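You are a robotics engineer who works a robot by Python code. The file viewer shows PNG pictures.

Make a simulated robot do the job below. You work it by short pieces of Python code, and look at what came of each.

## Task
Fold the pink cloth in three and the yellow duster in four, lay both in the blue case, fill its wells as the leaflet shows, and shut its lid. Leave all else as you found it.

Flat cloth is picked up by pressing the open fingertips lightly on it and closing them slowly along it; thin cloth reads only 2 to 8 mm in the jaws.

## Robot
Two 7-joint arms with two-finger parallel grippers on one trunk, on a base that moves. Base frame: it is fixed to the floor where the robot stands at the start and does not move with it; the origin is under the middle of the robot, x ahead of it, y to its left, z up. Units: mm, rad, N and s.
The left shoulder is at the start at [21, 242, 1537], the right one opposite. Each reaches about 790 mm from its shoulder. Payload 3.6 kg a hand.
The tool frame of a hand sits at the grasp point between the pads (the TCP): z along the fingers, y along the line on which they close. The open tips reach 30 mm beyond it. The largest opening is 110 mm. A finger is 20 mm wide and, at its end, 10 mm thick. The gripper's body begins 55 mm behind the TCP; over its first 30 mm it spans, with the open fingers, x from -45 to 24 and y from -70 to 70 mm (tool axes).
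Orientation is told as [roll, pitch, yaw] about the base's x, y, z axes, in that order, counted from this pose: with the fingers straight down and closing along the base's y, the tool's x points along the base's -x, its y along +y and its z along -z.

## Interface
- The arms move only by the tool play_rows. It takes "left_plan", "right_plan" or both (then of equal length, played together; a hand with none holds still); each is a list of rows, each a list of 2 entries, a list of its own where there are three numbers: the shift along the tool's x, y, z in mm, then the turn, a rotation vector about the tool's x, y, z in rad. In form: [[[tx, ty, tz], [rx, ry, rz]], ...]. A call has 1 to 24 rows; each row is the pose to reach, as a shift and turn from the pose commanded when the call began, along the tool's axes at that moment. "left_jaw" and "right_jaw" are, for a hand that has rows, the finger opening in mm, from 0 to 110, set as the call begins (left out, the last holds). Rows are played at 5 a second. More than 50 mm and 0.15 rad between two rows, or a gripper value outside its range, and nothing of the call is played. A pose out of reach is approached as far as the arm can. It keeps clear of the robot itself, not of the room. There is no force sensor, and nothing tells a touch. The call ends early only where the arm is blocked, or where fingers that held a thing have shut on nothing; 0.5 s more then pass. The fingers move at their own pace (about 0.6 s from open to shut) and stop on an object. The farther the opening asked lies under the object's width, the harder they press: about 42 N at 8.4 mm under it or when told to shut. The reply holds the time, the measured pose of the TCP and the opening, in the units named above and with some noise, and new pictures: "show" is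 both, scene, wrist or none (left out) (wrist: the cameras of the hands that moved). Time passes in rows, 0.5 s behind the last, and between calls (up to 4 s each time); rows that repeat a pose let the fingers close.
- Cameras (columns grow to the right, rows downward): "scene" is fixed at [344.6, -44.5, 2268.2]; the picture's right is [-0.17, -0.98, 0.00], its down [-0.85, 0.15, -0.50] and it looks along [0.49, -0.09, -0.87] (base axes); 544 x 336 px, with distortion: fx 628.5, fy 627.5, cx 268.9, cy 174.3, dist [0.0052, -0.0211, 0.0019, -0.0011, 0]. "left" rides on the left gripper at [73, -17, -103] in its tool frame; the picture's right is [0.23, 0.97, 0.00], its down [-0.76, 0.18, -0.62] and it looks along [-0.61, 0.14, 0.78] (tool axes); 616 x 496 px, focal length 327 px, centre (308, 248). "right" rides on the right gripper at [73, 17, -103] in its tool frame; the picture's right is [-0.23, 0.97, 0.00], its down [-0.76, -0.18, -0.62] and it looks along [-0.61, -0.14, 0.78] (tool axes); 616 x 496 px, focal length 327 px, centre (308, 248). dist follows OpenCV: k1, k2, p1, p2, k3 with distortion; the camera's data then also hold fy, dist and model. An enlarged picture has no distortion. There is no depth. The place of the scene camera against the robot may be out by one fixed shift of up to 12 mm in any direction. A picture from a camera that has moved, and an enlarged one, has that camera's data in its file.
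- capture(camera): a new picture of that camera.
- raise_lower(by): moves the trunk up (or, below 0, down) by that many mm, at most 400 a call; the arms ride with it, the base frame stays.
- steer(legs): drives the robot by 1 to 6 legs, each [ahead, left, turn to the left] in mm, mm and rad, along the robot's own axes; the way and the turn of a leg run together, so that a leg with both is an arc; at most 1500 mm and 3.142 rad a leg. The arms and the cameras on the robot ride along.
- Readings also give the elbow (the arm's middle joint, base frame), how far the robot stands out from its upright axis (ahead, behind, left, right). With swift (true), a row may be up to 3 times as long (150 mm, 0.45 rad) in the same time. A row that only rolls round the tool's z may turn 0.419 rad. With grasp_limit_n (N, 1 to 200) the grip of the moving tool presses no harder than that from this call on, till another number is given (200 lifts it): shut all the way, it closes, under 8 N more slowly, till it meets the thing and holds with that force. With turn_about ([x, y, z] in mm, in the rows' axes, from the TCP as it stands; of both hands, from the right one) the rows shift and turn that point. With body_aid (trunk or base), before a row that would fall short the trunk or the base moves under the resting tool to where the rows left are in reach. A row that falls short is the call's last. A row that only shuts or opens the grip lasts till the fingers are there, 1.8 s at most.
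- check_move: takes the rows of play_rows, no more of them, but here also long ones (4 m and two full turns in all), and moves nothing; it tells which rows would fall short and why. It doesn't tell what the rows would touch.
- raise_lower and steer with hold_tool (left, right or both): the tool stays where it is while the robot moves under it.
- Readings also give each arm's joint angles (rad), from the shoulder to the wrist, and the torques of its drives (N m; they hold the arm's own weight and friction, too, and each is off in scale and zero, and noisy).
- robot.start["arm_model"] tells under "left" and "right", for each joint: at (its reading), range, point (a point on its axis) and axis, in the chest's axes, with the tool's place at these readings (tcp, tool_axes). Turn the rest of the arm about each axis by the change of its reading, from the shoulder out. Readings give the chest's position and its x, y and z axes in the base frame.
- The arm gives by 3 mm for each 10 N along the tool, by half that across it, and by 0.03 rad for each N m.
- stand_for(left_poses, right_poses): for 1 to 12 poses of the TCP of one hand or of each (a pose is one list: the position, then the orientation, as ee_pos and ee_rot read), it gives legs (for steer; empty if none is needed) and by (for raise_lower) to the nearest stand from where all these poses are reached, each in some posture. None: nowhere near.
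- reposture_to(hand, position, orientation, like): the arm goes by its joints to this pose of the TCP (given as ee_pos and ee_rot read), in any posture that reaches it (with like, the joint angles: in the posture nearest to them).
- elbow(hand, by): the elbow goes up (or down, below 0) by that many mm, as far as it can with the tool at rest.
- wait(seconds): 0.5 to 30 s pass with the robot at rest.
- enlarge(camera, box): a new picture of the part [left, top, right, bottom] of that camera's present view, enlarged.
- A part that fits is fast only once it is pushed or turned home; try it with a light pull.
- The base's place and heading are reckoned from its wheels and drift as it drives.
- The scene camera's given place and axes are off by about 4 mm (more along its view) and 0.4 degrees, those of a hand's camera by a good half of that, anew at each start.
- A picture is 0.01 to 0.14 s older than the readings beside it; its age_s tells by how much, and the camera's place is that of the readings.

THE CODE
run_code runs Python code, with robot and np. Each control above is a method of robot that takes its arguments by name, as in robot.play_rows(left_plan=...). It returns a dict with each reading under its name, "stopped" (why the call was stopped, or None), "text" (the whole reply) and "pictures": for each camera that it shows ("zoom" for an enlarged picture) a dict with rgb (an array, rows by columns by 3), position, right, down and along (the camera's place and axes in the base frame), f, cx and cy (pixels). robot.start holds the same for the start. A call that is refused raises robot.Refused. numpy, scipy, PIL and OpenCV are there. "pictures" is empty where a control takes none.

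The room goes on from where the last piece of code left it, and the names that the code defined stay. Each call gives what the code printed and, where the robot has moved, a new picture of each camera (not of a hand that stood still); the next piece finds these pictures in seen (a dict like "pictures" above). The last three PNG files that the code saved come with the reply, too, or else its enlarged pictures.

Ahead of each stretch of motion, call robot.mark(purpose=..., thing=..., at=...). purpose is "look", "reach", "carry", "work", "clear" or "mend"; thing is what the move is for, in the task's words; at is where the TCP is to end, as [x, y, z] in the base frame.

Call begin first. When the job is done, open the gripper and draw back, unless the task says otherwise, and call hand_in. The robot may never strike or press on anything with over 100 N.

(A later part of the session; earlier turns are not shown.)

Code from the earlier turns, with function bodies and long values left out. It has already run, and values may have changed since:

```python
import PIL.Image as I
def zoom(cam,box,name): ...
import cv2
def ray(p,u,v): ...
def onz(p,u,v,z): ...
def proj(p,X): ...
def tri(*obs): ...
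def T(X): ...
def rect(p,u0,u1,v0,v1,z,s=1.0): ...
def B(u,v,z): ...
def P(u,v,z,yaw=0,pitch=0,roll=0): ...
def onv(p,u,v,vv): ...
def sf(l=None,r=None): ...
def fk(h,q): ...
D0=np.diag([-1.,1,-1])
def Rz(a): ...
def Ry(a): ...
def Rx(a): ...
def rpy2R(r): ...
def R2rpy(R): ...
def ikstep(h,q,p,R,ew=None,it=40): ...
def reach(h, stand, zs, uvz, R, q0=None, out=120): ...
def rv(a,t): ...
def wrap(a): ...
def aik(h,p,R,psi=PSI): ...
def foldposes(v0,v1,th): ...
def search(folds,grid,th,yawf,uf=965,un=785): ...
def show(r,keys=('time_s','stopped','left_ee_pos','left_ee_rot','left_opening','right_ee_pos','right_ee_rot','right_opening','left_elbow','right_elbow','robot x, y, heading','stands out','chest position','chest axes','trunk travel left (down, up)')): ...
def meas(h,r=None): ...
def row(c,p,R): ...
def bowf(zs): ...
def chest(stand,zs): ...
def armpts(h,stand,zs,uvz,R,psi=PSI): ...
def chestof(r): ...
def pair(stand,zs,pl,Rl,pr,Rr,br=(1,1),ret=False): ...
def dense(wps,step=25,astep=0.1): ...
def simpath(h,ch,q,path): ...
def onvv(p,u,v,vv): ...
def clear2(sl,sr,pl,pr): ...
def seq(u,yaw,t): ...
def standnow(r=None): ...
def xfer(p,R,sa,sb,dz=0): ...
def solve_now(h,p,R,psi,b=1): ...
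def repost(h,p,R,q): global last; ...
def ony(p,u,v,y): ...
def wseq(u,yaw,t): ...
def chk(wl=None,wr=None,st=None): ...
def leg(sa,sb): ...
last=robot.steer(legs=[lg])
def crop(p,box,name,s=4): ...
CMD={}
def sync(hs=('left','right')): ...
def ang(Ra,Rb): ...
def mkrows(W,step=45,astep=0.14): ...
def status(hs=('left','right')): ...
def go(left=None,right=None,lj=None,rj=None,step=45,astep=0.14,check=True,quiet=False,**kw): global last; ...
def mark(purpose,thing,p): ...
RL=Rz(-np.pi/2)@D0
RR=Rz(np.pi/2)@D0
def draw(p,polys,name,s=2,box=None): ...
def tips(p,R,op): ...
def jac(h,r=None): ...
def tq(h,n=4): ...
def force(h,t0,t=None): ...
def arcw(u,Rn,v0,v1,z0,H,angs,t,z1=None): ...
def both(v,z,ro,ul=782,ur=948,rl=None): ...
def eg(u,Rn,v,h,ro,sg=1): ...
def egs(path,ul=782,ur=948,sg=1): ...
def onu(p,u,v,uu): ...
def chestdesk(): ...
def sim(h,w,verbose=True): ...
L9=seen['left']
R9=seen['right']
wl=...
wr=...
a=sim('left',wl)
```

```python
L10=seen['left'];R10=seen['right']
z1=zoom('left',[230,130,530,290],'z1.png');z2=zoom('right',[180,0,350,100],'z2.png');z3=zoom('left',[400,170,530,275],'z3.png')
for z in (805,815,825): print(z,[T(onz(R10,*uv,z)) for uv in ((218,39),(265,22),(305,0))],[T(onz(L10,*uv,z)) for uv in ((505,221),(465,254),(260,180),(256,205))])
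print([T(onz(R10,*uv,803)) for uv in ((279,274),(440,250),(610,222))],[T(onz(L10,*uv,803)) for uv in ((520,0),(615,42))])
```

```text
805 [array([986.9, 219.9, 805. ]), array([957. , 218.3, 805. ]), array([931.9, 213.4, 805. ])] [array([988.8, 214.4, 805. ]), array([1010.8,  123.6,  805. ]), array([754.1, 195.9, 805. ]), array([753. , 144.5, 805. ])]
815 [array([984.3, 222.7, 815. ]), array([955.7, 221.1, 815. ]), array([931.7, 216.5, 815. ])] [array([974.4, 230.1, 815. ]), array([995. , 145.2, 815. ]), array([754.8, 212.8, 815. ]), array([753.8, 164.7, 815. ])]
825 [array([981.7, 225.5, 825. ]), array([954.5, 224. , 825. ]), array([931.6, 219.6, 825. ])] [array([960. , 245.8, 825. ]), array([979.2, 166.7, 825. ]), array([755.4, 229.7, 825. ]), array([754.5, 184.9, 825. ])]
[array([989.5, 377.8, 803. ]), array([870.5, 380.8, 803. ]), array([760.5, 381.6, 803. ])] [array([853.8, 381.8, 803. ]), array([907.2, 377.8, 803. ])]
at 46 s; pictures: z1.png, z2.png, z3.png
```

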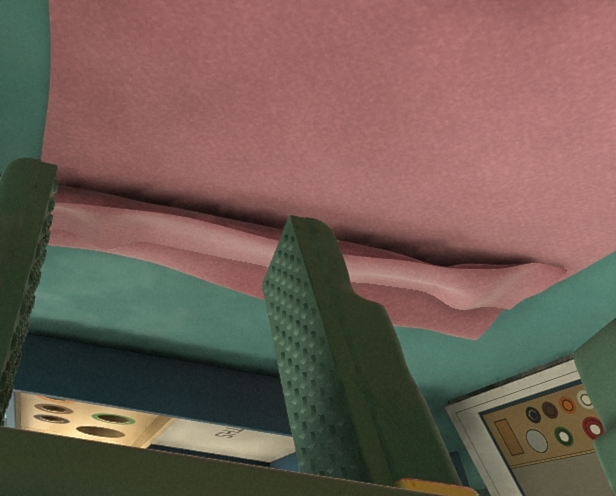

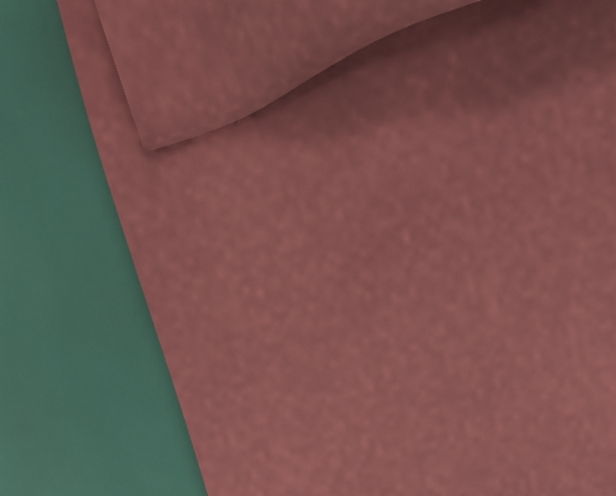

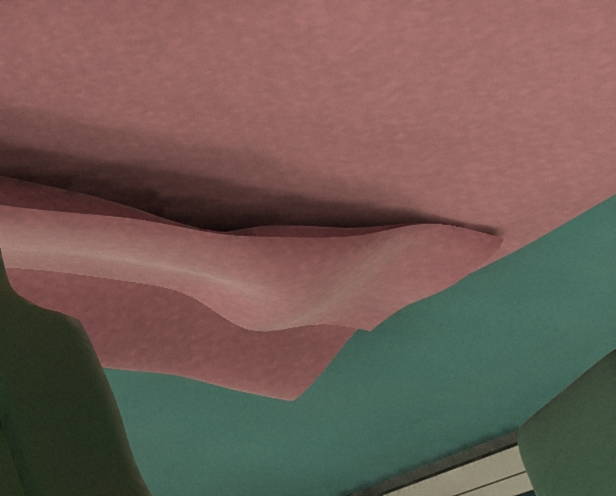

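```python
for n,uv in dict(belly=(501,238),hemc=(371,330),hump=(262,331),crease=(294,400),side=(357,330)).items():
    print(n,[onu(z3,*uv,uu) for uu in (980,987,992)])
print('edge mid',[[T(onz(z1,*uv,z)) for z in (815,825,835)] for uv in ((150,243),(250,258),(400,284))])
print('belly mid',[[T(onz(z1,*uv,z)) for z in (808,815)] for uv in ((60,185),(200,210),(400,255))])
print('crease sil',[[T(onz(z1,*uv,z)) for z in (808,815,825)] for uv in ((60,245),(250,295),(420,330))])
print(T(L10['position']))
```

```text
belly [array([980. , 225.1, 811. ]), array([987. , 217.5, 806.1]), array([992. , 212.1, 802.6])]
hemc [array([980. , 187.4, 816.2]), array([987. , 178.6, 811.5]), array([992. , 172.3, 808.2])]
hump [array([980. , 150. , 802.4]), array([987. , 140. , 797.3]), array([992. , 132.8, 793.6])]
crease [array([980. , 160.6, 823.6]), array([987. , 150.9, 819.2]), array([992., 144., 816.])]
side [array([980. , 183. , 814.6]), array([987. , 174.1, 809.8]), array([992. , 167.7, 806.4])]
edge mid [[array([798.5, 178.9, 815. ]), array([796.2, 198.1, 825. ]), array([793.8, 217.4, 835. ])], [array([846. , 183.9, 815. ]), array([840.4, 202.8, 825. ]), array([834.8, 221.7, 835. ])], [array([920.4, 188.2, 815. ]), array([909.7, 206.8, 825. ]), array([899. , 225.4, 835. ])]]
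belly mid [[array([753.6, 201.8, 808. ]), array([754. , 213.6, 815. ])], [array([815.2, 205.4, 808. ]), array([812.9, 217. , 815. ])], [array([912.1, 202.8, 808. ]), array([905.3, 214.5, 815. ])]]
crease sil [[array([757. , 143.8, 808. ]), array([757.3, 158.2, 815. ]), array([757.8, 178.9, 825. ])], [array([864.3, 127.8, 808. ]), array([859.7, 143. , 815. ]), array([853.2, 164.7, 825. ])], [array([969.3, 124.9, 808. ]), array([959.9, 140.2, 815. ]), array([946.5, 162.1, 825. ])]]
[764.4 459.  960.6]
at 46 s; pictures: none, as the robot has not moved
```

```python
print([T(onz(L10,*uv,803)) for uv in ((249,0),(251,60),(255,120))])
print([T(onz(R10,*uv,803)) for uv in ((279,274),(250,160),(350,263))])
S1=seen['scene'];zs_=zoom('scene',[220,205,330,330],'z1.png')
wl=[((782,371,860),Rx(-0.1)@RL),((782,372,842),RL)];wr=[((950,366,860),Rx(-0.05)@RR),((951,369,842),RR)]
a=sim('left',wl);b=sim('right',wr);chk(wl,wr)
mark('mend','pink cloth',wl[-1][0])
go(wl,wr,step=30)
```

```text
[array([739.2, 349.6, 803. ]), array([741.3, 317.5, 803. ]), array([745.7, 270.1, 803. ])]
[array([989.5, 377.8, 803. ]), array([988. , 291.7, 803. ]), array([935. , 378.8, 803. ])]
left err 0.0 mg [1.84, 1.02, 0.99, 0.58, 0.9, 1.15, 2.35] Emin [ 522.9  545.8 1088.3] Emax [ 557.5  562.3 1098.8] Wmax [ 782.   436.2 1070.6]
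right err 0.0 mg [1.55, 0.3, 0.87, 0.83, 0.79, 0.93, 2.3] Emin [ 929.5   93.1 1117.2] Emax [ 940.2   98.5 1151.4] Wmax [ 951.  379. 1080.]
every row is in reach
t 47.1
left p [781.8 370.6 842.6] dp [-0.2 -1.4  0.6] drot(mrad) [ 2.  -5.   3.5] open 49.8 q [1.115, 0.616, -1.571, 1.923, 1.543, -1.716, -0.288] elb [ 556.9  544.6 1087.9]
right p [950.1 368.3 842.5] dp [-0.9 -0.7  0.5] drot(mrad) [ 2.  -0.  -0.1] open 50.2 q [1.299, -0.084, -1.644, 0.876, 1.752, -1.55, 0.487] elb [ 930.7   91.6 1117.1]
at 47 s; pictures: scene, right, left, z1.png
```

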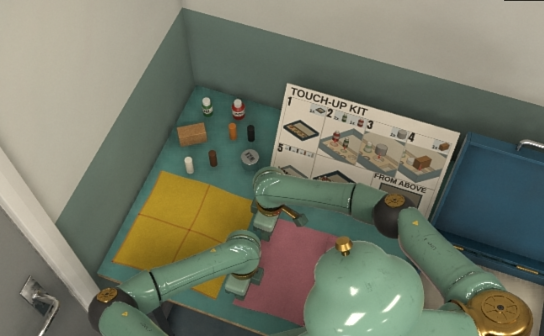

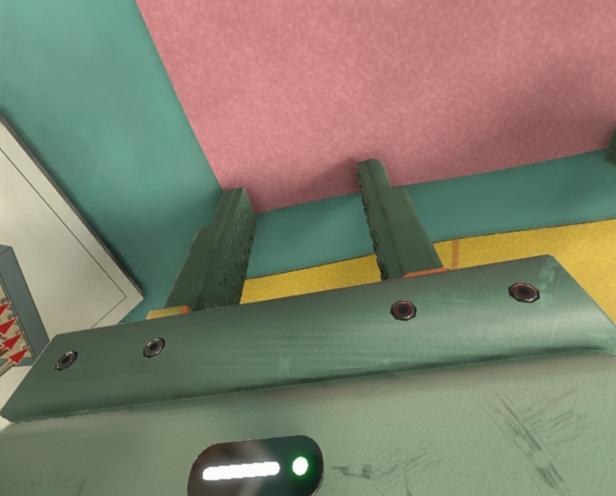

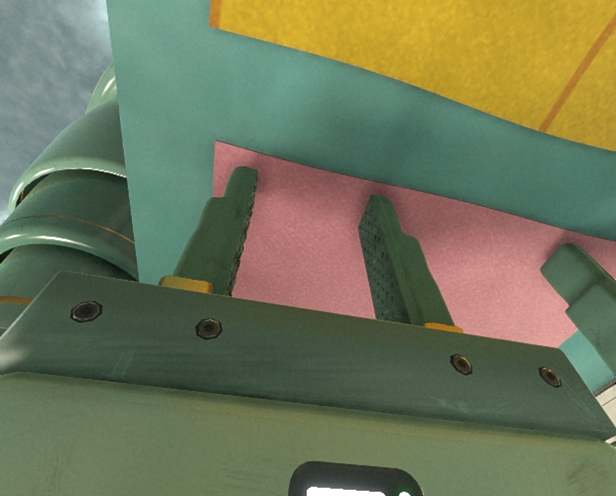

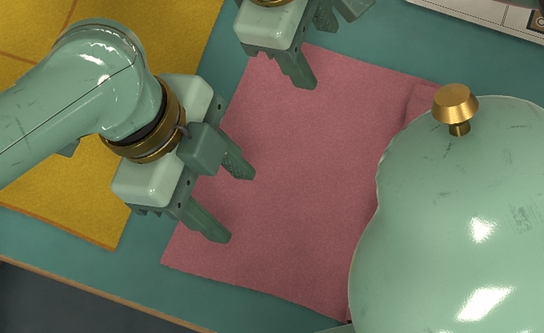

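```python
L11=seen['left'];R11=seen['right']
print([T(onz(L11,*uv,803)) for uv in ((215,141),(330,171),(400,188),(210,26))])
print([T(onz(R11,*uv,803)) for uv in ((222,188),(137,0),(258,213),(360,194))])
ST2=(560,255,0.0);ZS2=1400
def lay(u,z,be):
    return ((u,338,z),Ry(-be)@Rz(-np.pi)@D0),((u,172,z),Ry(-be)@D0)
st0=standnow()
print('fingers dir',(Ry(-0.7)@D0)[:,2],'stand',st0)
for h,i,u0,R0h in (('left',0,784,RL),('right',1,948,RR)):
    s1=sim(h,[((u0,371,832),R0h),((u0,340,900),R0h),((u0+10,290,990),R0h)])
    q=s1['Q'][-1]
    pa=(np.array([u0+10,290,990+165.]),R0h)
    top=xfer(*lay(900,1205,0.6)[i],ST2,st0)
    s2=simpath(h,chest(st0,ZS2),q,dense([pa,pa,top],step=20,astep=0.08))
    print('  turn',top[0],'err',s2['err'][1:].max().round(),s2['mg'].min(0).round(2).tolist(),s2['E'].max(0),s2['Q'][-1])
    w=[lay(900,1205,0.6)[i],lay(880,1185,0.6)[i],lay(1000,1064,0.4)[i],lay(880,943,0.3)[i],lay(990,835,0.1)[i]]
    s3=simpath(h,chest(ST2,ZS2),s2['Q'][-1],dense(w,step=20,astep=0.08))
    print('  lay err',s3['err'].max().round(),s3['mg'].min(0).round(2).tolist(),s3['E'].min(0),s3['E'].max(0))
```

```text
[array([737.4, 381.5, 803. ]), array([790.7, 379.5, 803. ]), array([826.4, 378.8, 803. ]), array([733. , 423.8, 803. ])]
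[array([989. , 359.6, 803. ]), array([989.6, 285.2, 803. ]), array([976.6, 377.1, 803. ]), array([924.5, 378. , 803. ])]
fingers dir [ 0.6  0.  -0.8] stand (np.float64(539.9596624327824), np.float64(53.57063510427859), np.float64(0.5887172323297809))
left err 0.0 mg [1.47, 0.82, 0.98, 0.39, 0.84, 0.92, 2.68] Emin [ 558.5  534.7 1082.5] Emax [ 639.4  547.7 1178.3] Wmax [ 794.  371. 1180.]
  turn [ 776.6  311.4 1205. ] err 0.0 [1.47, 0.82, 0.93, 0.07, 0.84, 0.62, 2.57] [ 619.8  528.8 1370.5] [ 1.5  0.5 -1.6  2.4  1.7 -2.2 -0.4]
  lay err 0.0 [1.5, 0.57, 0.83, 0.03, 1.22, 0.58, 1.21] [ 803.4  521.  1189.3] [ 878.3  627.2 1360.6]
right err 0.0 mg [1.38, 0.29, 0.92, 0.78, 0.81, 1.06, 2.15] Emin [ 922.1    6.7 1111.5] Emax [1012.2   96.9 1204.6] Wmax [ 958.  371. 1180.]
  turn [ 868.8  173.3 1205. ] err 0.0 [1.2, 0.64, 0.68, 0.07, 0.8, 0.95, 0.31] [1005.9    2.5 1441.6] [ 1.8  0.4 -1.9  2.4  1.6 -1.9  2.7]
  lay err 0.0 [1.22, 0.54, 0.52, 0.03, 1.32, 0.91, 0.19] [ 841.1 -103.9 1215.1] [ 886.3   -2.4 1436.4]
at 47 s; pictures: none, as the robot has not moved
```

```python
print(last['time_s'])
T0={h:np.array(last[h+'_joint torques']) for h in ('left','right')}
go(left=[((775,372,831),RL)],right=[((952,369,830),RR)],step=5)
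for h in T0: print(h,force(h,T0[h]))
```

```text
47.1
t 48.0
left p [774.1 370.1 832.2] dp [-0.9 -1.9  1.2] drot(mrad) [ 0.  -5.   3.5] open 49.7 q [1.089, 0.628, -1.578, 1.923, 1.504, -1.691, -0.3] elb [ 550.9  544.9 1083. ]
right p [951.3 368.  832.6] dp [-0.7 -1.   2.6] drot(mrad) [-0.  -4.  -0.1] open 50.2 q [1.279, -0.101, -1.644, 0.829, 1.731, -1.527, 0.456] elb [ 924.8   93.9 1111.8]
left [ 4.3 -0.1  2.8]
right [-0.5 -5.1  8.4]
at 48 s; pictures: scene, right, left
```

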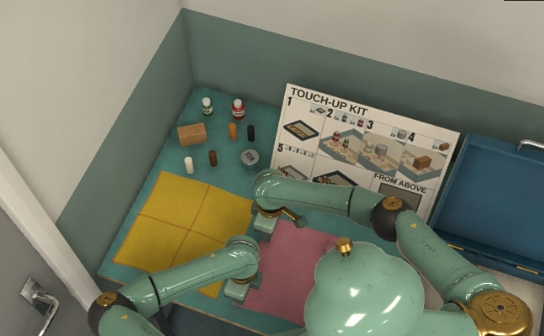

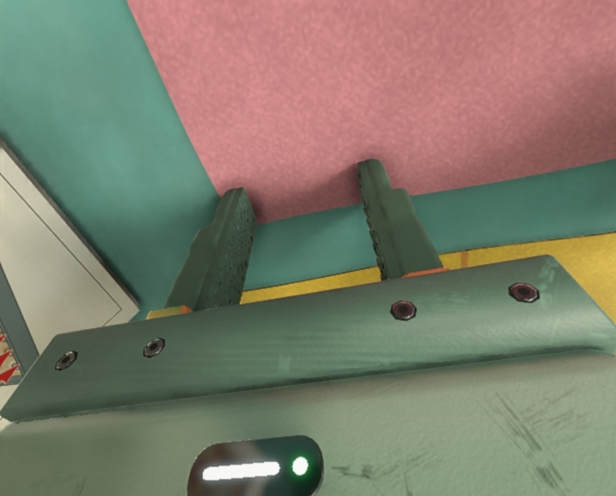

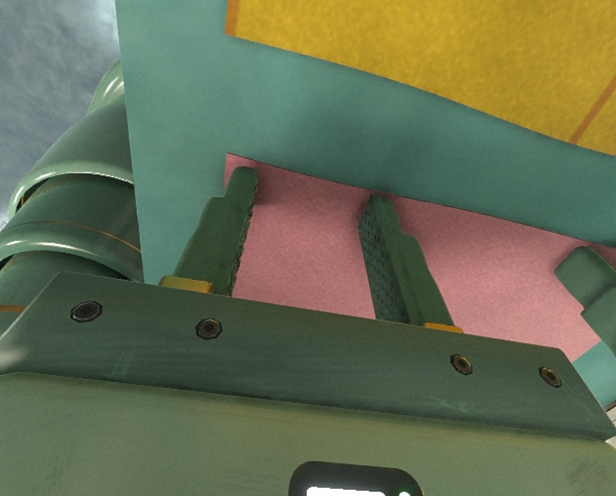

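```python
mark('work','pink cloth',(799,372,831))
pics=[]
for op in (37,25,13,0):
    d=min((50-op)/2,23.5)
    go(left=[((775+d,372,830),RL)],right=[((952-d,369,830.5),RR)],lj=op,rj=op,step=7,check=False,quiet=True,show='wrist')
    print(op,[(last[h+'_opening'],force(h,T0[h]),meas(h)[0]) for h in T0])
    pics.append(np.hstack([last['pictures'][h]['rgb'][100:300,160:460] for h in ('left','right')]))
I.fromarray(cv2.resize(np.vstack(pics[1:]),None,fx=1.6,fy=1.6,interpolation=cv2.INTER_CUBIC)).save('s.png')
ST2=(505,250,0.0);ZS2=1400
for h,i,u0,R0h in (('left',0,784,RL),('right',1,948,RR)):
    s1=sim(h,[((u0,340,900),R0h),((u0+10,290,990),R0h)])
    q=s1['Q'][-1]
    pa=(np.array([u0+10,290,990+165.]),R0h)
    top=xfer(*lay(900,1205,0.6)[i],ST2,st0)
    s2=simpath(h,chest(st0,ZS2),q,dense([pa,pa,top],step=20,astep=0.08))
    print('  turn',top[0],'err',s2['err'][1:].max().round(),s2['mg'].min(0).round(2).tolist(),s2['E'].max(0),s2['Q'][-1])
    w=[lay(900,1205,0.6)[i],lay(880,1185,0.6)[i],lay(1000,1064,0.4)[i],lay(880,943,0.3)[i],lay(990,835,0.1)[i]]
    s3=simpath(h,chest(ST2,ZS2),s2['Q'][-1],dense(w,step=20,astep=0.08))
    print('  lay err',s3['err'].max().round(),s3['mg'].min(0).round(2).tolist(),s3['E'].min(0),s3['E'].max(0))
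```

```text
37 [(36.9, array([-0.1, -1. ,  5.1]), array([780. , 370.4, 832.3])), (36.5, array([2.2, 0.5, 4.9]), array([945.8, 368.1, 832.5]))]
25 [(23.8, array([-0.8, -0.8,  5.9]), array([786.4, 370. , 832.5])), (23.6, array([ 2. , -1.1,  7. ]), array([940.2, 367.8, 832.6]))]
13 [(11.3, array([-2. ,  0.5,  5.7]), array([792.4, 370.2, 832.3])), (11.0, array([ 1.6, -0.6,  5.2]), array([933.6, 367.6, 832.5]))]
0 [(2.8, array([-1.8, -1.1,  5.3]), array([796.9, 370.4, 832.3])), (2.8, array([ 1.5, -2.1,  4.9]), array([928.5, 368.2, 832.5]))]
left err 0.0 mg [1.47, 0.83, 0.98, 0.39, 0.84, 0.92, 2.72] Emin [ 570.8  534.1 1089.6] Emax [ 638.5  547.1 1179. ] Wmax [ 794.9  363.9 1180. ]
  turn [ 819.6  346.1 1205. ] err 0.0 [1.5, 0.82, 0.99, 0.23, 0.84, 0.71, 2.26] [ 617.9  536.7 1361.3] [ 1.4  0.5 -1.5  2.3  1.5 -2.1 -0.7]
  lay err 0.0 [1.59, 0.37, 0.93, 0.18, 1.34, 0.7, 0.81] [ 754.1  452.6 1194.6] [ 810.4  627.4 1340.3]
right err 0.0 mg [1.38, 0.35, 0.91, 0.96, 0.81, 1.05, 2.15] Emin [ 937.5    6.4 1117.8] Emax [1011.2   83.5 1203.7] Wmax [ 957.9  361.7 1180. ]
  turn [ 911.8  208.  1205. ] err 0.0 [1.27, 0.64, 0.75, 0.25, 0.8, 1.03, 0.56] [1005.6    2.4 1422.7] [ 1.7  0.5 -1.8  2.3  1.5 -1.8  2.4]
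  lay err 0.0 [1.29, 0.31, 0.62, 0.2, 1.3, 1.0, 0.47] [ 771.7 -108.7 1204. ] [ 825.9   63.8 1417.5]
at 51 s; pictures: scene, right, left, s.png
```

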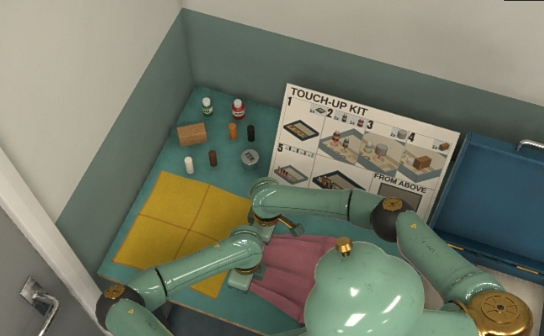

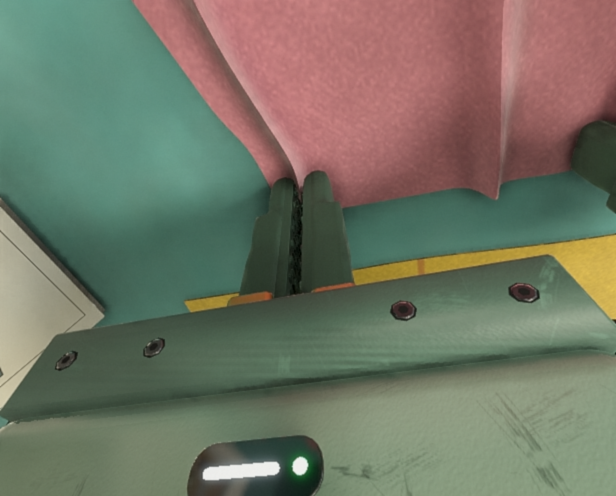

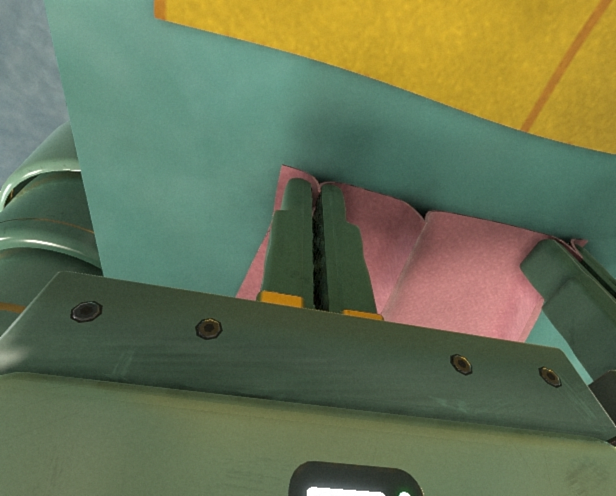

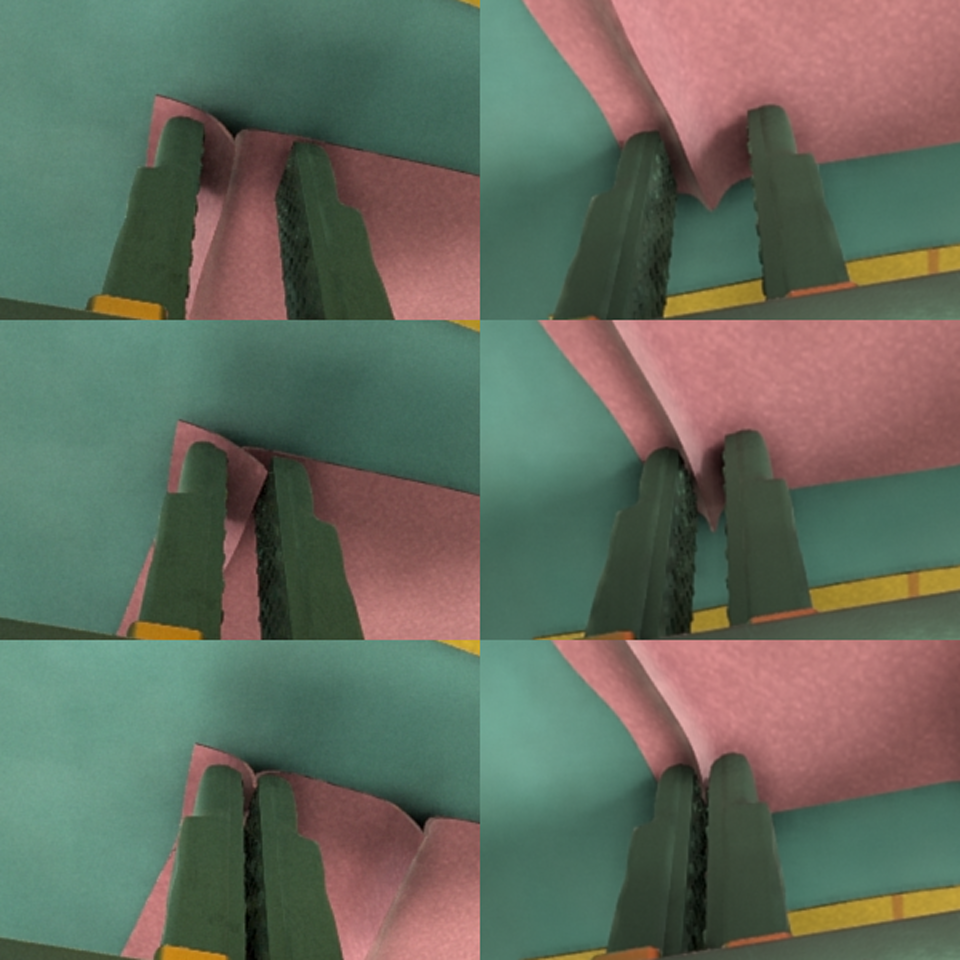

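```python
mark('mend','pink cloth',(794,290,1155))
go(left=[((790,365,850),RL),((785,340,900),RL),((794,290,990),RL)],right=[((936,363,850),RR),((943,340,900),RR),((952,290,990),RR)],step=25)
def trunk(by,**kw):
    global last
    z0={h:meas(h)[0] for h in CMD}
    last=robot.raise_lower(by=float(by),**kw)
    if last['stopped'] or 'short' in last['text'] or 'out of reach' in last['text']: print(last['text'])
    sync();print('chest',last['chest position'],{h:CMD[h][0] for h in CMD},last['left_opening'],last['right_opening'])
trunk(165)
```

```text
t 54.3
left p [793.5 289.6 990.4] dp [-0.5 -0.4  0.4] drot(mrad) [ 4.   4.  -3.5] open 2.8 q [1.513, 0.421, -1.59, 2.124, 2.023, -1.927, 0.162] elb [ 640.8  533.9 1184.1]
right p [951.7 289.3 990.7] dp [-0.3 -0.7  0.7] drot(mrad) [0.  0.  1.9] open 2.8 q [1.585, 0.288, -1.613, 1.573, 2.051, -1.815, 0.88] elb [1011.6    7.1 1203. ]
chest [502.8, -226.3, 1401.4] {'left': array([ 793.7,  289.2, 1154.9]), 'right': array([ 951.9,  290. , 1154.5])} 2.8 2.8
at 57 s; pictures: scene, right, left
```

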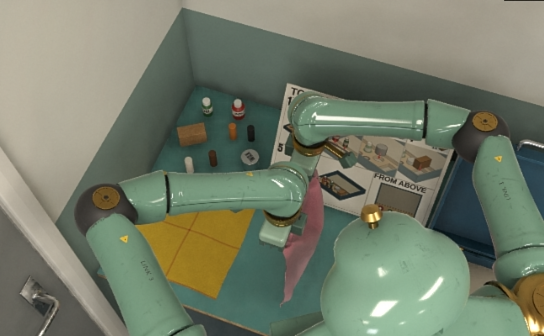

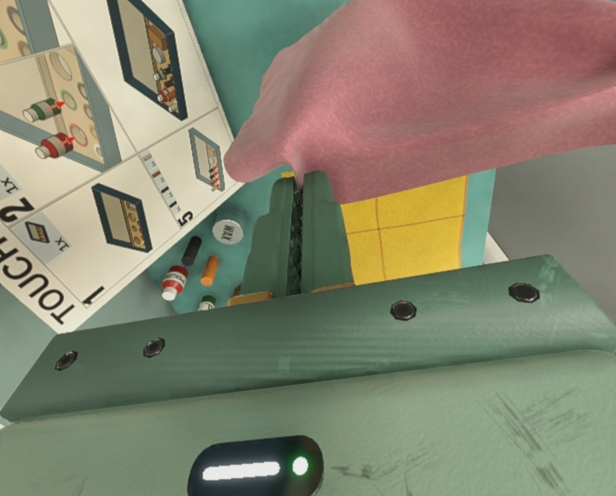

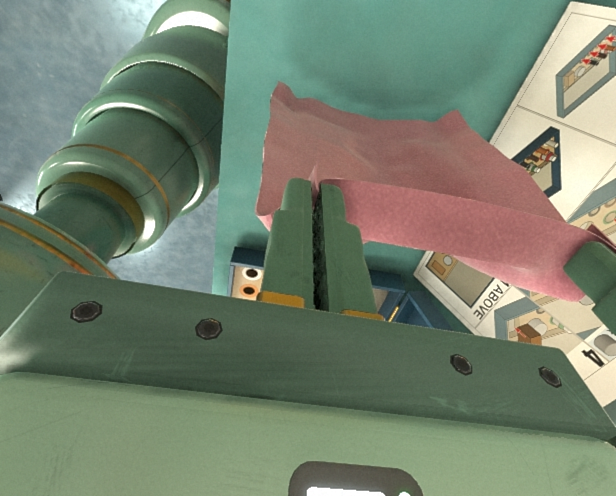

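```python
ST2=(505,228,0.0);VC=228;SP=79
def hold2(c,yaw,be):
    # yaw=0: edge along v, cloth side d=-u; be: fingers lean away from d
    Q=Rz(yaw);c=np.array(c,float)
    return (c+Q@[0,SP,0],Q@Ry(-be)@Rz(-np.pi)@D0),(c-Q@[0,SP,0],Q@Ry(-be)@D0)
st0=standnow()
ctop=xfer((900,VC,1205),np.eye(3),ST2,st0)[0];c0=(CMD['left'][0]+CMD['right'][0])/2
w=[hold2(c0+(ctop-c0)*np.array([s,s,min(1,2*s)]),np.pi/2+(st0[2]-np.pi/2)*s,0.6*s) for s in np.linspace(0,1,11)[1:]]
wl=[a for a,b in w];wr=[b for a,b in w]
a=sim('left',wl);b=sim('right',wr)
mark('mend','pink cloth',wl[-1][0])
go(wl,wr,step=25)
def drive(st,**kw):
    global last
    last=robot.steer(legs=[leg(standnow(),st)],**kw)
    if last['stopped'] or 'bump' in last['text'] or 'short' in last['text']: print(last['text'])
    sync();print('stand',np.array(standnow())*[1,1,100],{h:CMD[h][0] for h in CMD},last['left_opening'],last['right_opening'])
mark('mend','pink cloth',(900,VC+SP,1205))
drive(ST2)
```

```text
left err 0.0 mg [1.17, 0.77, 0.74, 0.25, 0.84, 0.99, 2.3] Emin [ 604.2  508.1 1416.1] Emax [ 629.7  530.3 1453.9] Wmax [ 793.1  286.3 1386.5]
right err 0.0 mg [1.21, 0.68, 0.69, 0.24, 0.81, 1.09, 0.55] Emin [ 986.4  -88.1 1386.2] Emax [1009.1   -5.5 1439.4] Wmax [ 951.3  279.6 1386.5]
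t 60.0
left p [ 824.8  338.7 1205.4] dp [0.2 0.1 0.4] drot(mrad) [3.3 1.  6.9] open 2.8 q [1.7, 0.469, -1.817, 2.26, 1.513, -1.838, -0.695] elb [ 604.5  528.7 1425. ]
right p [ 911.1  207.1 1206.3] dp [-1.3 -0.1  1.3] drot(mrad) [ 2.8 -4.2 -4. ] open 2.8 q [1.765, 0.461, -1.88, 2.274, 1.497, -1.775, 2.466] elb [1002.   -63.6 1442. ]
stand [503.3 229.3  -0.1] {'left': array([ 899.3,  307.8, 1204.9]), 'right': array([ 898.1,  149.9, 1205.9])} 2.8 2.8
at 63 s; pictures: scene, right, left
```

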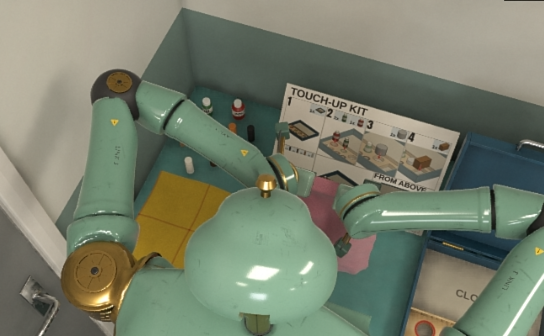

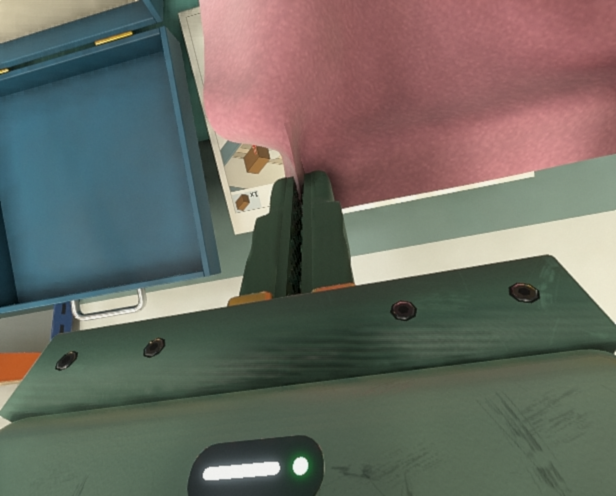

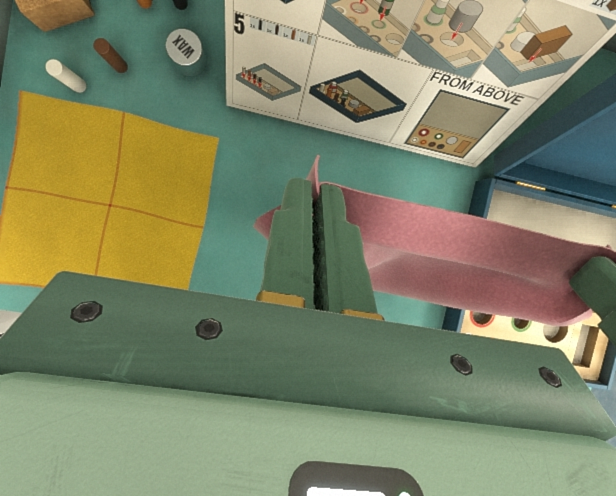

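```python
L12=seen['left'];S2=seen['scene']
z1=zoom('left',[240,150,616,350],'z1.png');z2=zoom('scene',[290,170,400,290],'z2.png')
print(T(L12['position']))
for z in (830,850): print(z,[T(onz(L12,*uv,z)) for uv in ((365,247),(420,256))])
for uv in ((372,291),(480,310),(550,324)): print([T(onz(L12,*uv,z)) for z in (1100,1130,1150)])
print('edge',[T(onz(L12,*uv,1185)) for uv in ((350,190),(560,243))])
print('yellow',[T(onz(L12,*uv,803)) for uv in ((21,92),(219,137))],'leaflet',[T(onz(L12,*uv,805)) for uv in ((226,106),(477,166))])
```

```text
[ 901.9  322.4 1331.6]
830 [array([890. , 162.1, 830. ]), array([892.8,  68.5, 830. ])]
850 [array([890.5, 168.5, 850. ]), array([893.1,  78.6, 850. ])]
[array([ 865.3,  236.2, 1100. ]), array([ 870. ,  247.4, 1130. ]), array([ 873.2,  254.8, 1150. ])]
[array([ 865.3,  147. , 1100. ]), array([ 870. ,  169.7, 1130. ]), array([ 873.2,  184.8, 1150. ])]
[array([ 863.9,   83.7, 1100. ]), array([ 868.9,  114.6, 1130. ]), array([ 872.1,  135.2, 1150. ])]
edge [array([ 922.5,  287.9, 1185. ]), array([ 919.1,  176.9, 1185. ])]
yellow [array([1011.6,  694. ,  803. ]), array([1012.2,  416.5,  803. ])] leaflet [array([1059.5,  414. ,  805. ]), array([1061.3,   -9.9,  805. ])]
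at 64 s; pictures: z1.png, z2.png
```

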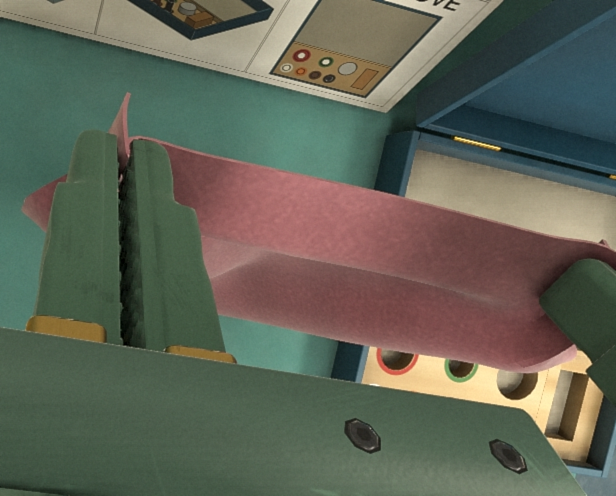

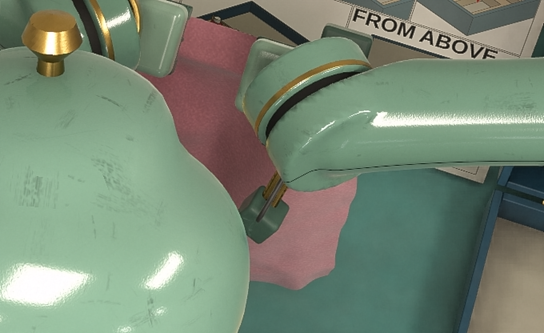

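```python
for uv in ((333,270),(300,289),(250,275),(350,215),(357,180)):
    print(uv,[onu(z2,*uv,uu) for uu in (865,880,895)])
print(force('left',T0['left']))
```

```text
(333, 270) [array([865. , 110.6, 981.7]), array([880. , 109.9, 946.3]), array([895. , 109.2, 910.9])]
(300, 289) [array([865. , 130.1, 922.1]), array([880. , 130. , 885.1]), array([895. , 129.8, 848. ])]
(250, 275) [array([865. , 172.2, 915.6]), array([880. , 173.2, 878.4]), array([895. , 174.2, 841.2])]
(350, 215) [array([ 865. ,  112.8, 1089.1]), array([ 880. ,  112.2, 1056.7]), array([ 895. ,  111.5, 1024.3])]
(357, 180) [array([ 865. ,  116.5, 1148.3]), array([ 880. ,  116. , 1117.5]), array([ 895. ,  115.5, 1086.7])]
[-9.1  3.2  3.6]
at 64 s; pictures: none, as the robot has not moved
```

```python
def zig(pts,**kw):
    w=[hold2((u,VC,z),0,be) for u,z,be in pts];wl=[a for a,b in w];wr=[b for a,b in w]
    a=sim('left',wl);b=sim('right',wr);assert a['E'][:,1].max()<635
    return go(wl,wr,**kw)
mark('work','pink cloth',(983,VC+SP,1062))
zig([(875,1195,0.6),(858,1178,0.6),(858,1168,0.6),(866,1158,0.6),(905,1142,0.6),(945,1102,0.6),(983,1062,0.6)],step=[15,10,5,7,12,15,15])
z2=zoom('scene',[290,170,400,310],'z2.png')
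```

```text
left err 0.0 mg [1.27, 0.8, 0.64, 0.14, 1.36, 0.95, 1.98] Emin [ 822.3  568.8 1330.1] Emax [ 829.   585.2 1422.9] Wmax [ 875.6  307.  1356.8]
right err 0.0 mg [1.21, 0.8, 0.58, 0.13, 1.37, 1.02, 0.35] Emin [ 823.4 -124.  1343.7] Emax [ 829.4 -107.4 1440. ] Wmax [ 875.7  149.7 1357.1]
t 68.2
left p [ 983.4  306.2 1062. ] dp [ 0.4 -0.8  0. ] drot(mrad) [ 0.   1.  -1.9] open 2.8 q [1.396, 0.398, -1.929, 1.789, 1.051, -1.435, -1.018] elb [ 822.9  567.7 1333. ]
right p [ 982.8  148.4 1061.8] dp [-0.2 -0.6 -0.2] drot(mrad) [-2.5 -1.  -3. ] open 2.8 q [1.429, 0.398, -1.972, 1.798, 1.052, -1.414, 2.152] elb [ 825.5 -108.3 1340.9]
at 68 s; pictures: scene, right, left, z2.png
```

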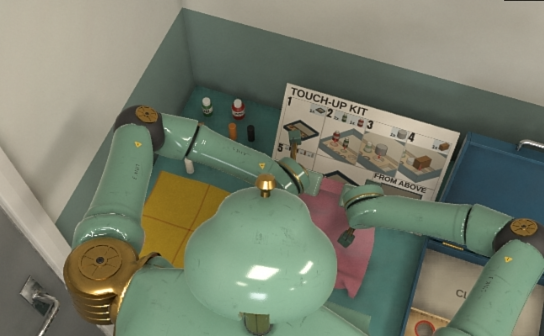

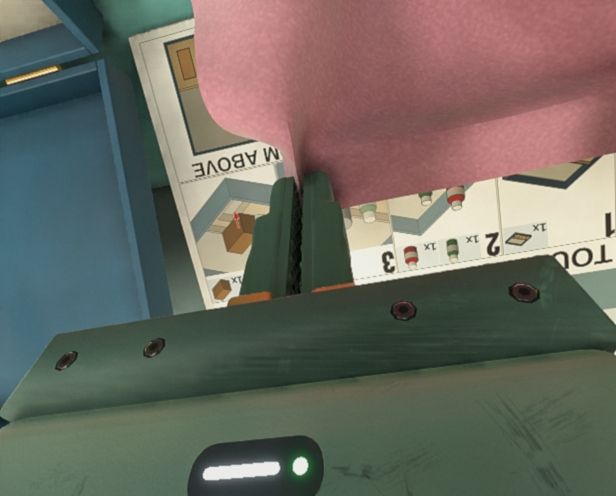

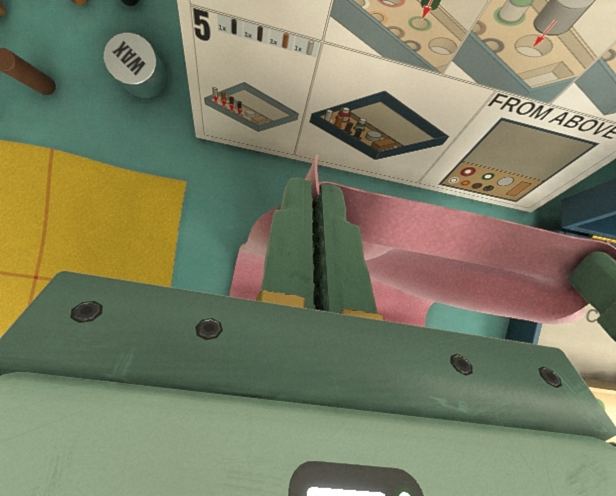

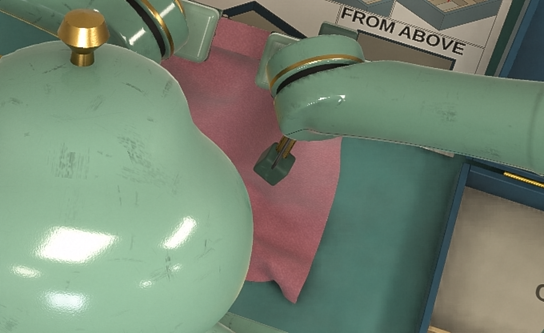

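```python
L13=seen['left']
for uv in ((296,303),(275,282),(250,280),(325,225),(340,165)): print(uv,T(onz(z2,*uv,803)))
for uv in ((231,295),(238,248),(432,305),(425,325),(366,258),(400,256),(186,181)): print(uv,T(onz(L13,*uv,803)))
z3=zoom('scene',[325,255,385,305],'z3.png');z1=zoom('left',[220,190,460,340],'z1.png')
```

```text
(296, 303) [856.2 112.8 803. ]
(275, 282) [870.2 139.3 803. ]
(250, 280) [863.3 164.  803. ]
(325, 225) [947.9 108.4 803. ]
(340, 165) [1019.2  112.1  803. ]
(231, 295) [891.8 345.8 803. ]
(238, 248) [947.7 347.3 803. ]
(432, 305) [919.   96.1 803. ]
(425, 325) [892.1  99.7 803. ]
(366, 258) [962.9 193.9 803. ]
(400, 256) [972.9 151.6 803. ]
(186, 181) [1011.7  416.3  803. ]
at 69 s; pictures: z3.png, z1.png
```

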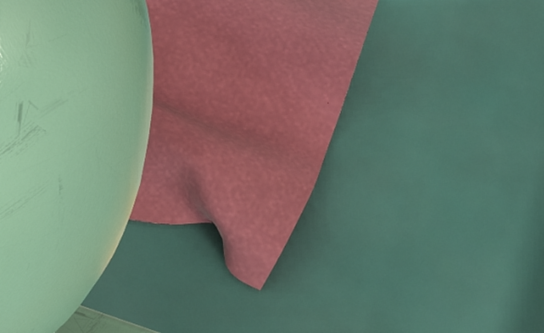

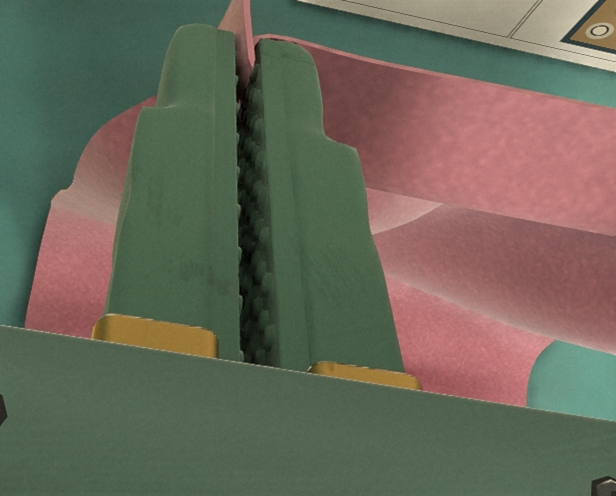

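```python
z3=zoom('scene',[333,276,363,302],'z3.png')
a=z3['rgb'].astype(float);a=np.clip((a-25)*1.9,0,255).astype(np.uint8);I.fromarray(cv2.resize(a,None,fx=1.5,fy=1.5)).save('z3.png')
ys,xs=np.nonzero((z3['rgb'][...,0].astype(int)-z3['rgb'][...,1])>25)
for x in range(xs.min()+5,xs.max(),25):
    y=ys[xs==x].max();print(x,y,T(onz(z3,x,y,803)))
```

```text
93 153 [861.4 168.1 803. ]
118 157 [862.3 163.4 803. ]
143 160 [863.4 158.8 803. ]
168 162 [864.7 154.2 803. ]
193 161 [866.5 149.8 803. ]
218 159 [868.5 145.4 803. ]
243 158 [870.4 141.  803. ]
268 187 [866.5 134.9 803. ]
293 263 [853.8 126.2 803. ]
318 279 [852.5 120.8 803. ]
343 281 [853.7 116.3 803. ]
368 238 [863.5 114.3 803. ]
393 191 [874.  112.4 803. ]
418 142 [885.  110.7 803. ]
443 88 [897.1 109.3 803. ]
468 17 [912.5 108.8 803. ]
at 69 s; pictures: z3.png
```

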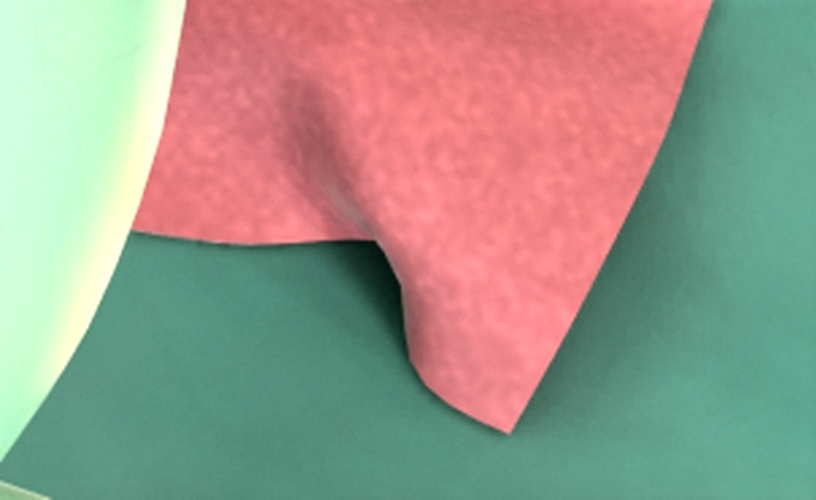

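```python
mark('work','pink cloth',(890,VC+SP,945))
zig([(968,1050,0.6),(930,1002,0.6),(895,955,0.6)],step=14)
z2=zoom('scene',[290,190,400,310],'z2.png')
```

```text
left err 0.0 mg [1.6, 0.76, 0.51, 0.68, 1.85, 1.36, 2.04] Emin [ 796.9  557.8 1256.1] Emax [ 820.5  568.7 1323.7] Wmax [ 860.7  307.  1206.8]
right err 0.0 mg [1.57, 0.76, 0.47, 0.67, 1.85, 1.38, 0.59] Emin [ 801.4 -109.1 1262.9] Emax [ 823.3  -97.5 1332.3] Wmax [ 860.8  149.  1206.8]
t 72.0
left p [894.6 306.4 955.2] dp [-0.4 -0.6  0.2] drot(mrad) [ 0.  -1.   0.1] open 2.8 q [1.129, 0.365, -2.046, 1.801, 0.745, -1.504, -0.764] elb [ 795.6  558.6 1254.9]
right p [894.5 148.5 955.3] dp [-0.5 -0.5  0.3] drot(mrad) [-3.3 -4.  -1.5] open 2.8 q [1.168, 0.354, -2.098, 1.81, 0.75, -1.494, 2.419] elb [ 801.   -96.9 1264.1]
at 72 s; pictures: scene, right, left, z2.png
```

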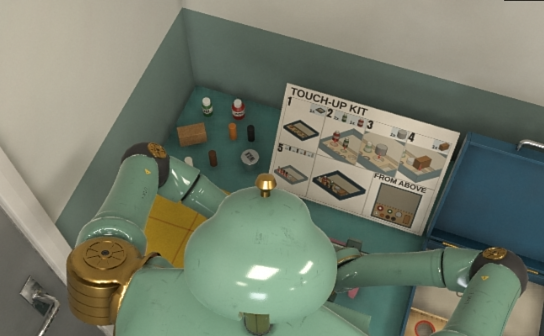

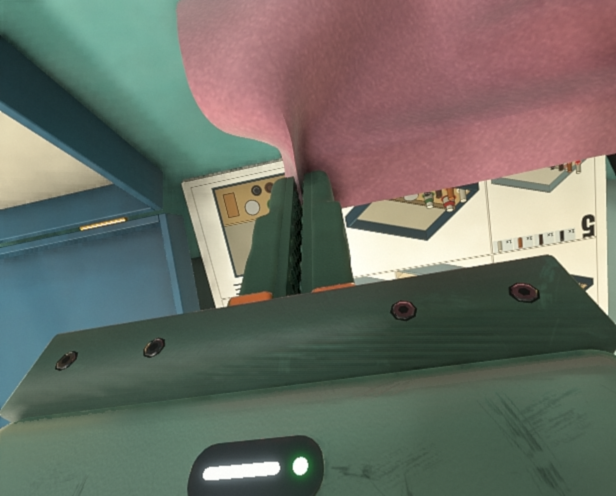

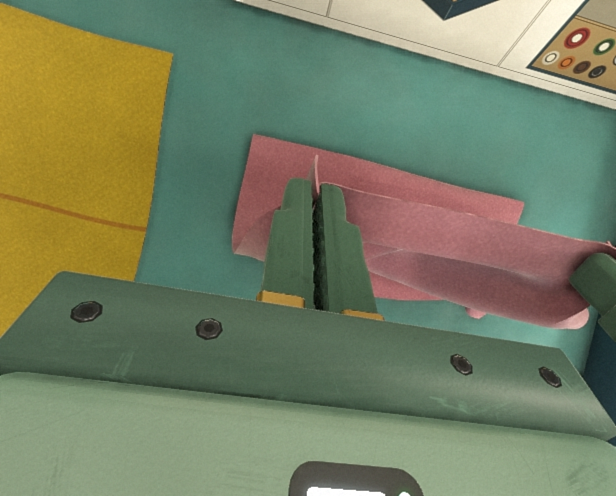

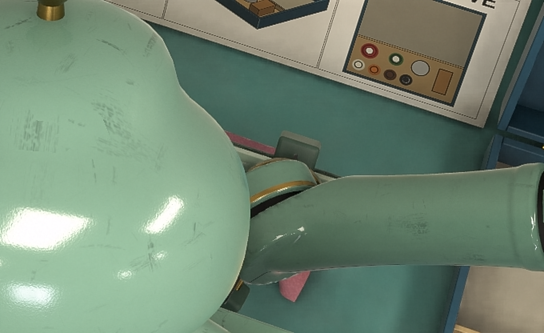

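```python
print(last['time_s'])
L14=seen['left']
print('crease',[T(onz(L14,*uv,811)) for uv in ((253,134),(400,170),(524,202))])
print('bottom edge',[T(onz(L14,*uv,803)) for uv in ((385,297),(440,301),(470,316),(482,318))])
print('left side',[T(onz(L14,*uv,z)) for uv,z in (((243,190),806),((232,250),830))])
print('belly',[[T(onz(L14,*uv,z)) for z in (860,880)] for uv in ((375,272),(450,303),(560,328))])
z1=zoom('left',[220,120,600,345],'z1.png')
```

```text
72.0
crease [array([962.5, 344.3, 811. ]), array([960.5, 218.6, 811. ]), array([957.2,  97.8, 811. ])]
bottom edge [array([849.5, 205.1, 803. ]), array([854.3, 152.1, 803. ]), array([845. , 119.2, 803. ]), array([845. , 106.7, 803. ])]
left side [array([917.9, 344.7, 806. ]), array([870.3, 343. , 830. ])]
belly [[array([875.8, 240.2, 860. ]), array([877.7, 247.6, 880. ])], [array([862.9, 178.9, 860. ]), array([866. , 191.8, 880. ])], [array([858. ,  83.6, 860. ]), array([861.5, 105.1, 880. ])]]
at 72 s; pictures: z1.png
```

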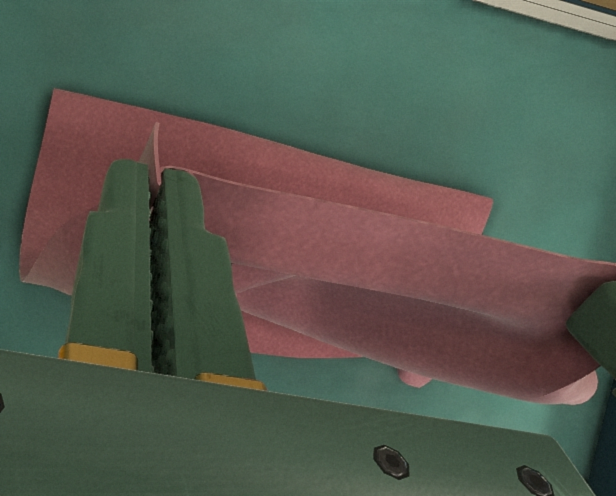

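```python
mark('work','pink cloth',(945,VC+SP,848))
zig([(875,941,0.6),(890,929,0.55),(918,897,0.42),(938,868,0.27),(945,848,0.15)],step=12)
```

```text
left err 0.0 mg [1.85, 0.52, 0.49, 0.71, 1.47, 1.33, 1.33] Emin [ 788.7  483.8 1230.1] Emax [ 800.4  557.9 1248.4] Wmax [ 916.6  307.  1104.8]
right err 0.0 mg [1.82, 0.52, 0.43, 0.7, 1.45, 1.35, 0.54] Emin [ 795.2  -96.1 1236.1] Emax [ 805.3  -24.  1257.5] Wmax [ 916.6  149.1 1104.9]
t 75.2
left p [944.9 306.4 848. ] dp [-0.1 -0.6  0. ] drot(mrad) [-0.   2.   2.1] open 2.8 q [1.061, 0.126, -2.051, 1.009, 1.384, -0.934, -1.66] elb [ 794.8  485.1 1230. ]
right p [945.1 148.  848. ] dp [ 0.1 -1.   0. ] drot(mrad) [2. 5. 2.] open 2.8 q [1.079, 0.129, -2.087, 1.018, 1.407, -0.908, 1.477] elb [ 798.6  -27.4 1234. ]
at 75 s; pictures: scene, right, left
```

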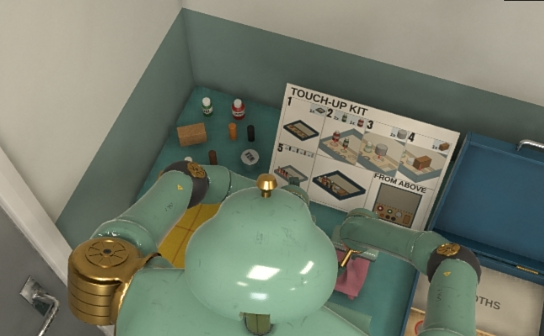

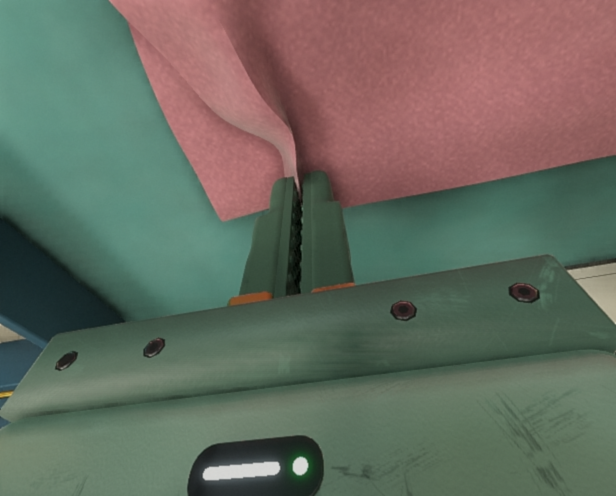

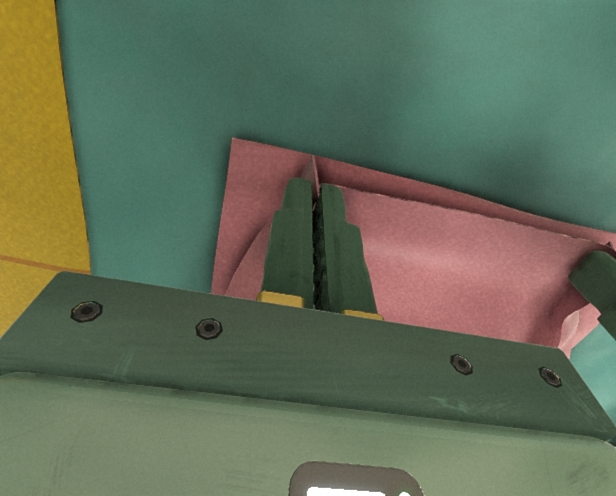

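```python
L15=seen['left'];R15=seen['right']
z1=zoom('left',[200,120,400,310],'z1.png');z2=zoom('right',[150,50,370,240],'z2.png');z3=zoom('left',[480,200,616,370],'z3.png')
z4=robot.enlarge(camera='scene',box=[325,250,385,305])['pictures']['zoom']
ys,xs=np.nonzero((z4['rgb'][...,0].astype(int)-z4['rgb'][...,1])>25)
for x in range(xs.min()+5,xs.max(),30):
    y=ys[xs==x].max();print(x,y,T(onz(z4,x,y,810)))
print('edge',T(onz(L15,400,196,820)),T(onz(R15,400,196,820)),'crease1',T(onz(L15,232,137,811)),T(onz(R15,221,221,811)))
```

```text
148 239 [855.4 165.5 810. ]
178 248 [856.  153.2 810. ]
208 260 [855.4 140.5 810. ]
238 292 [846.9 125.5 810. ]
268 278 [856.5 115.9 810. ]
298 247 [873.  108.4 810. ]
328 185 [902.3 104.3 810. ]
358 79 [950.4 105.5 810. ]
edge [959.2 264.  820. ] [956.6 189.  820. ] crease1 [966.3 343.3 811. ] [957.6  99.8 811. ]
at 75 s; pictures: z1.png, z2.png, z3.png
```

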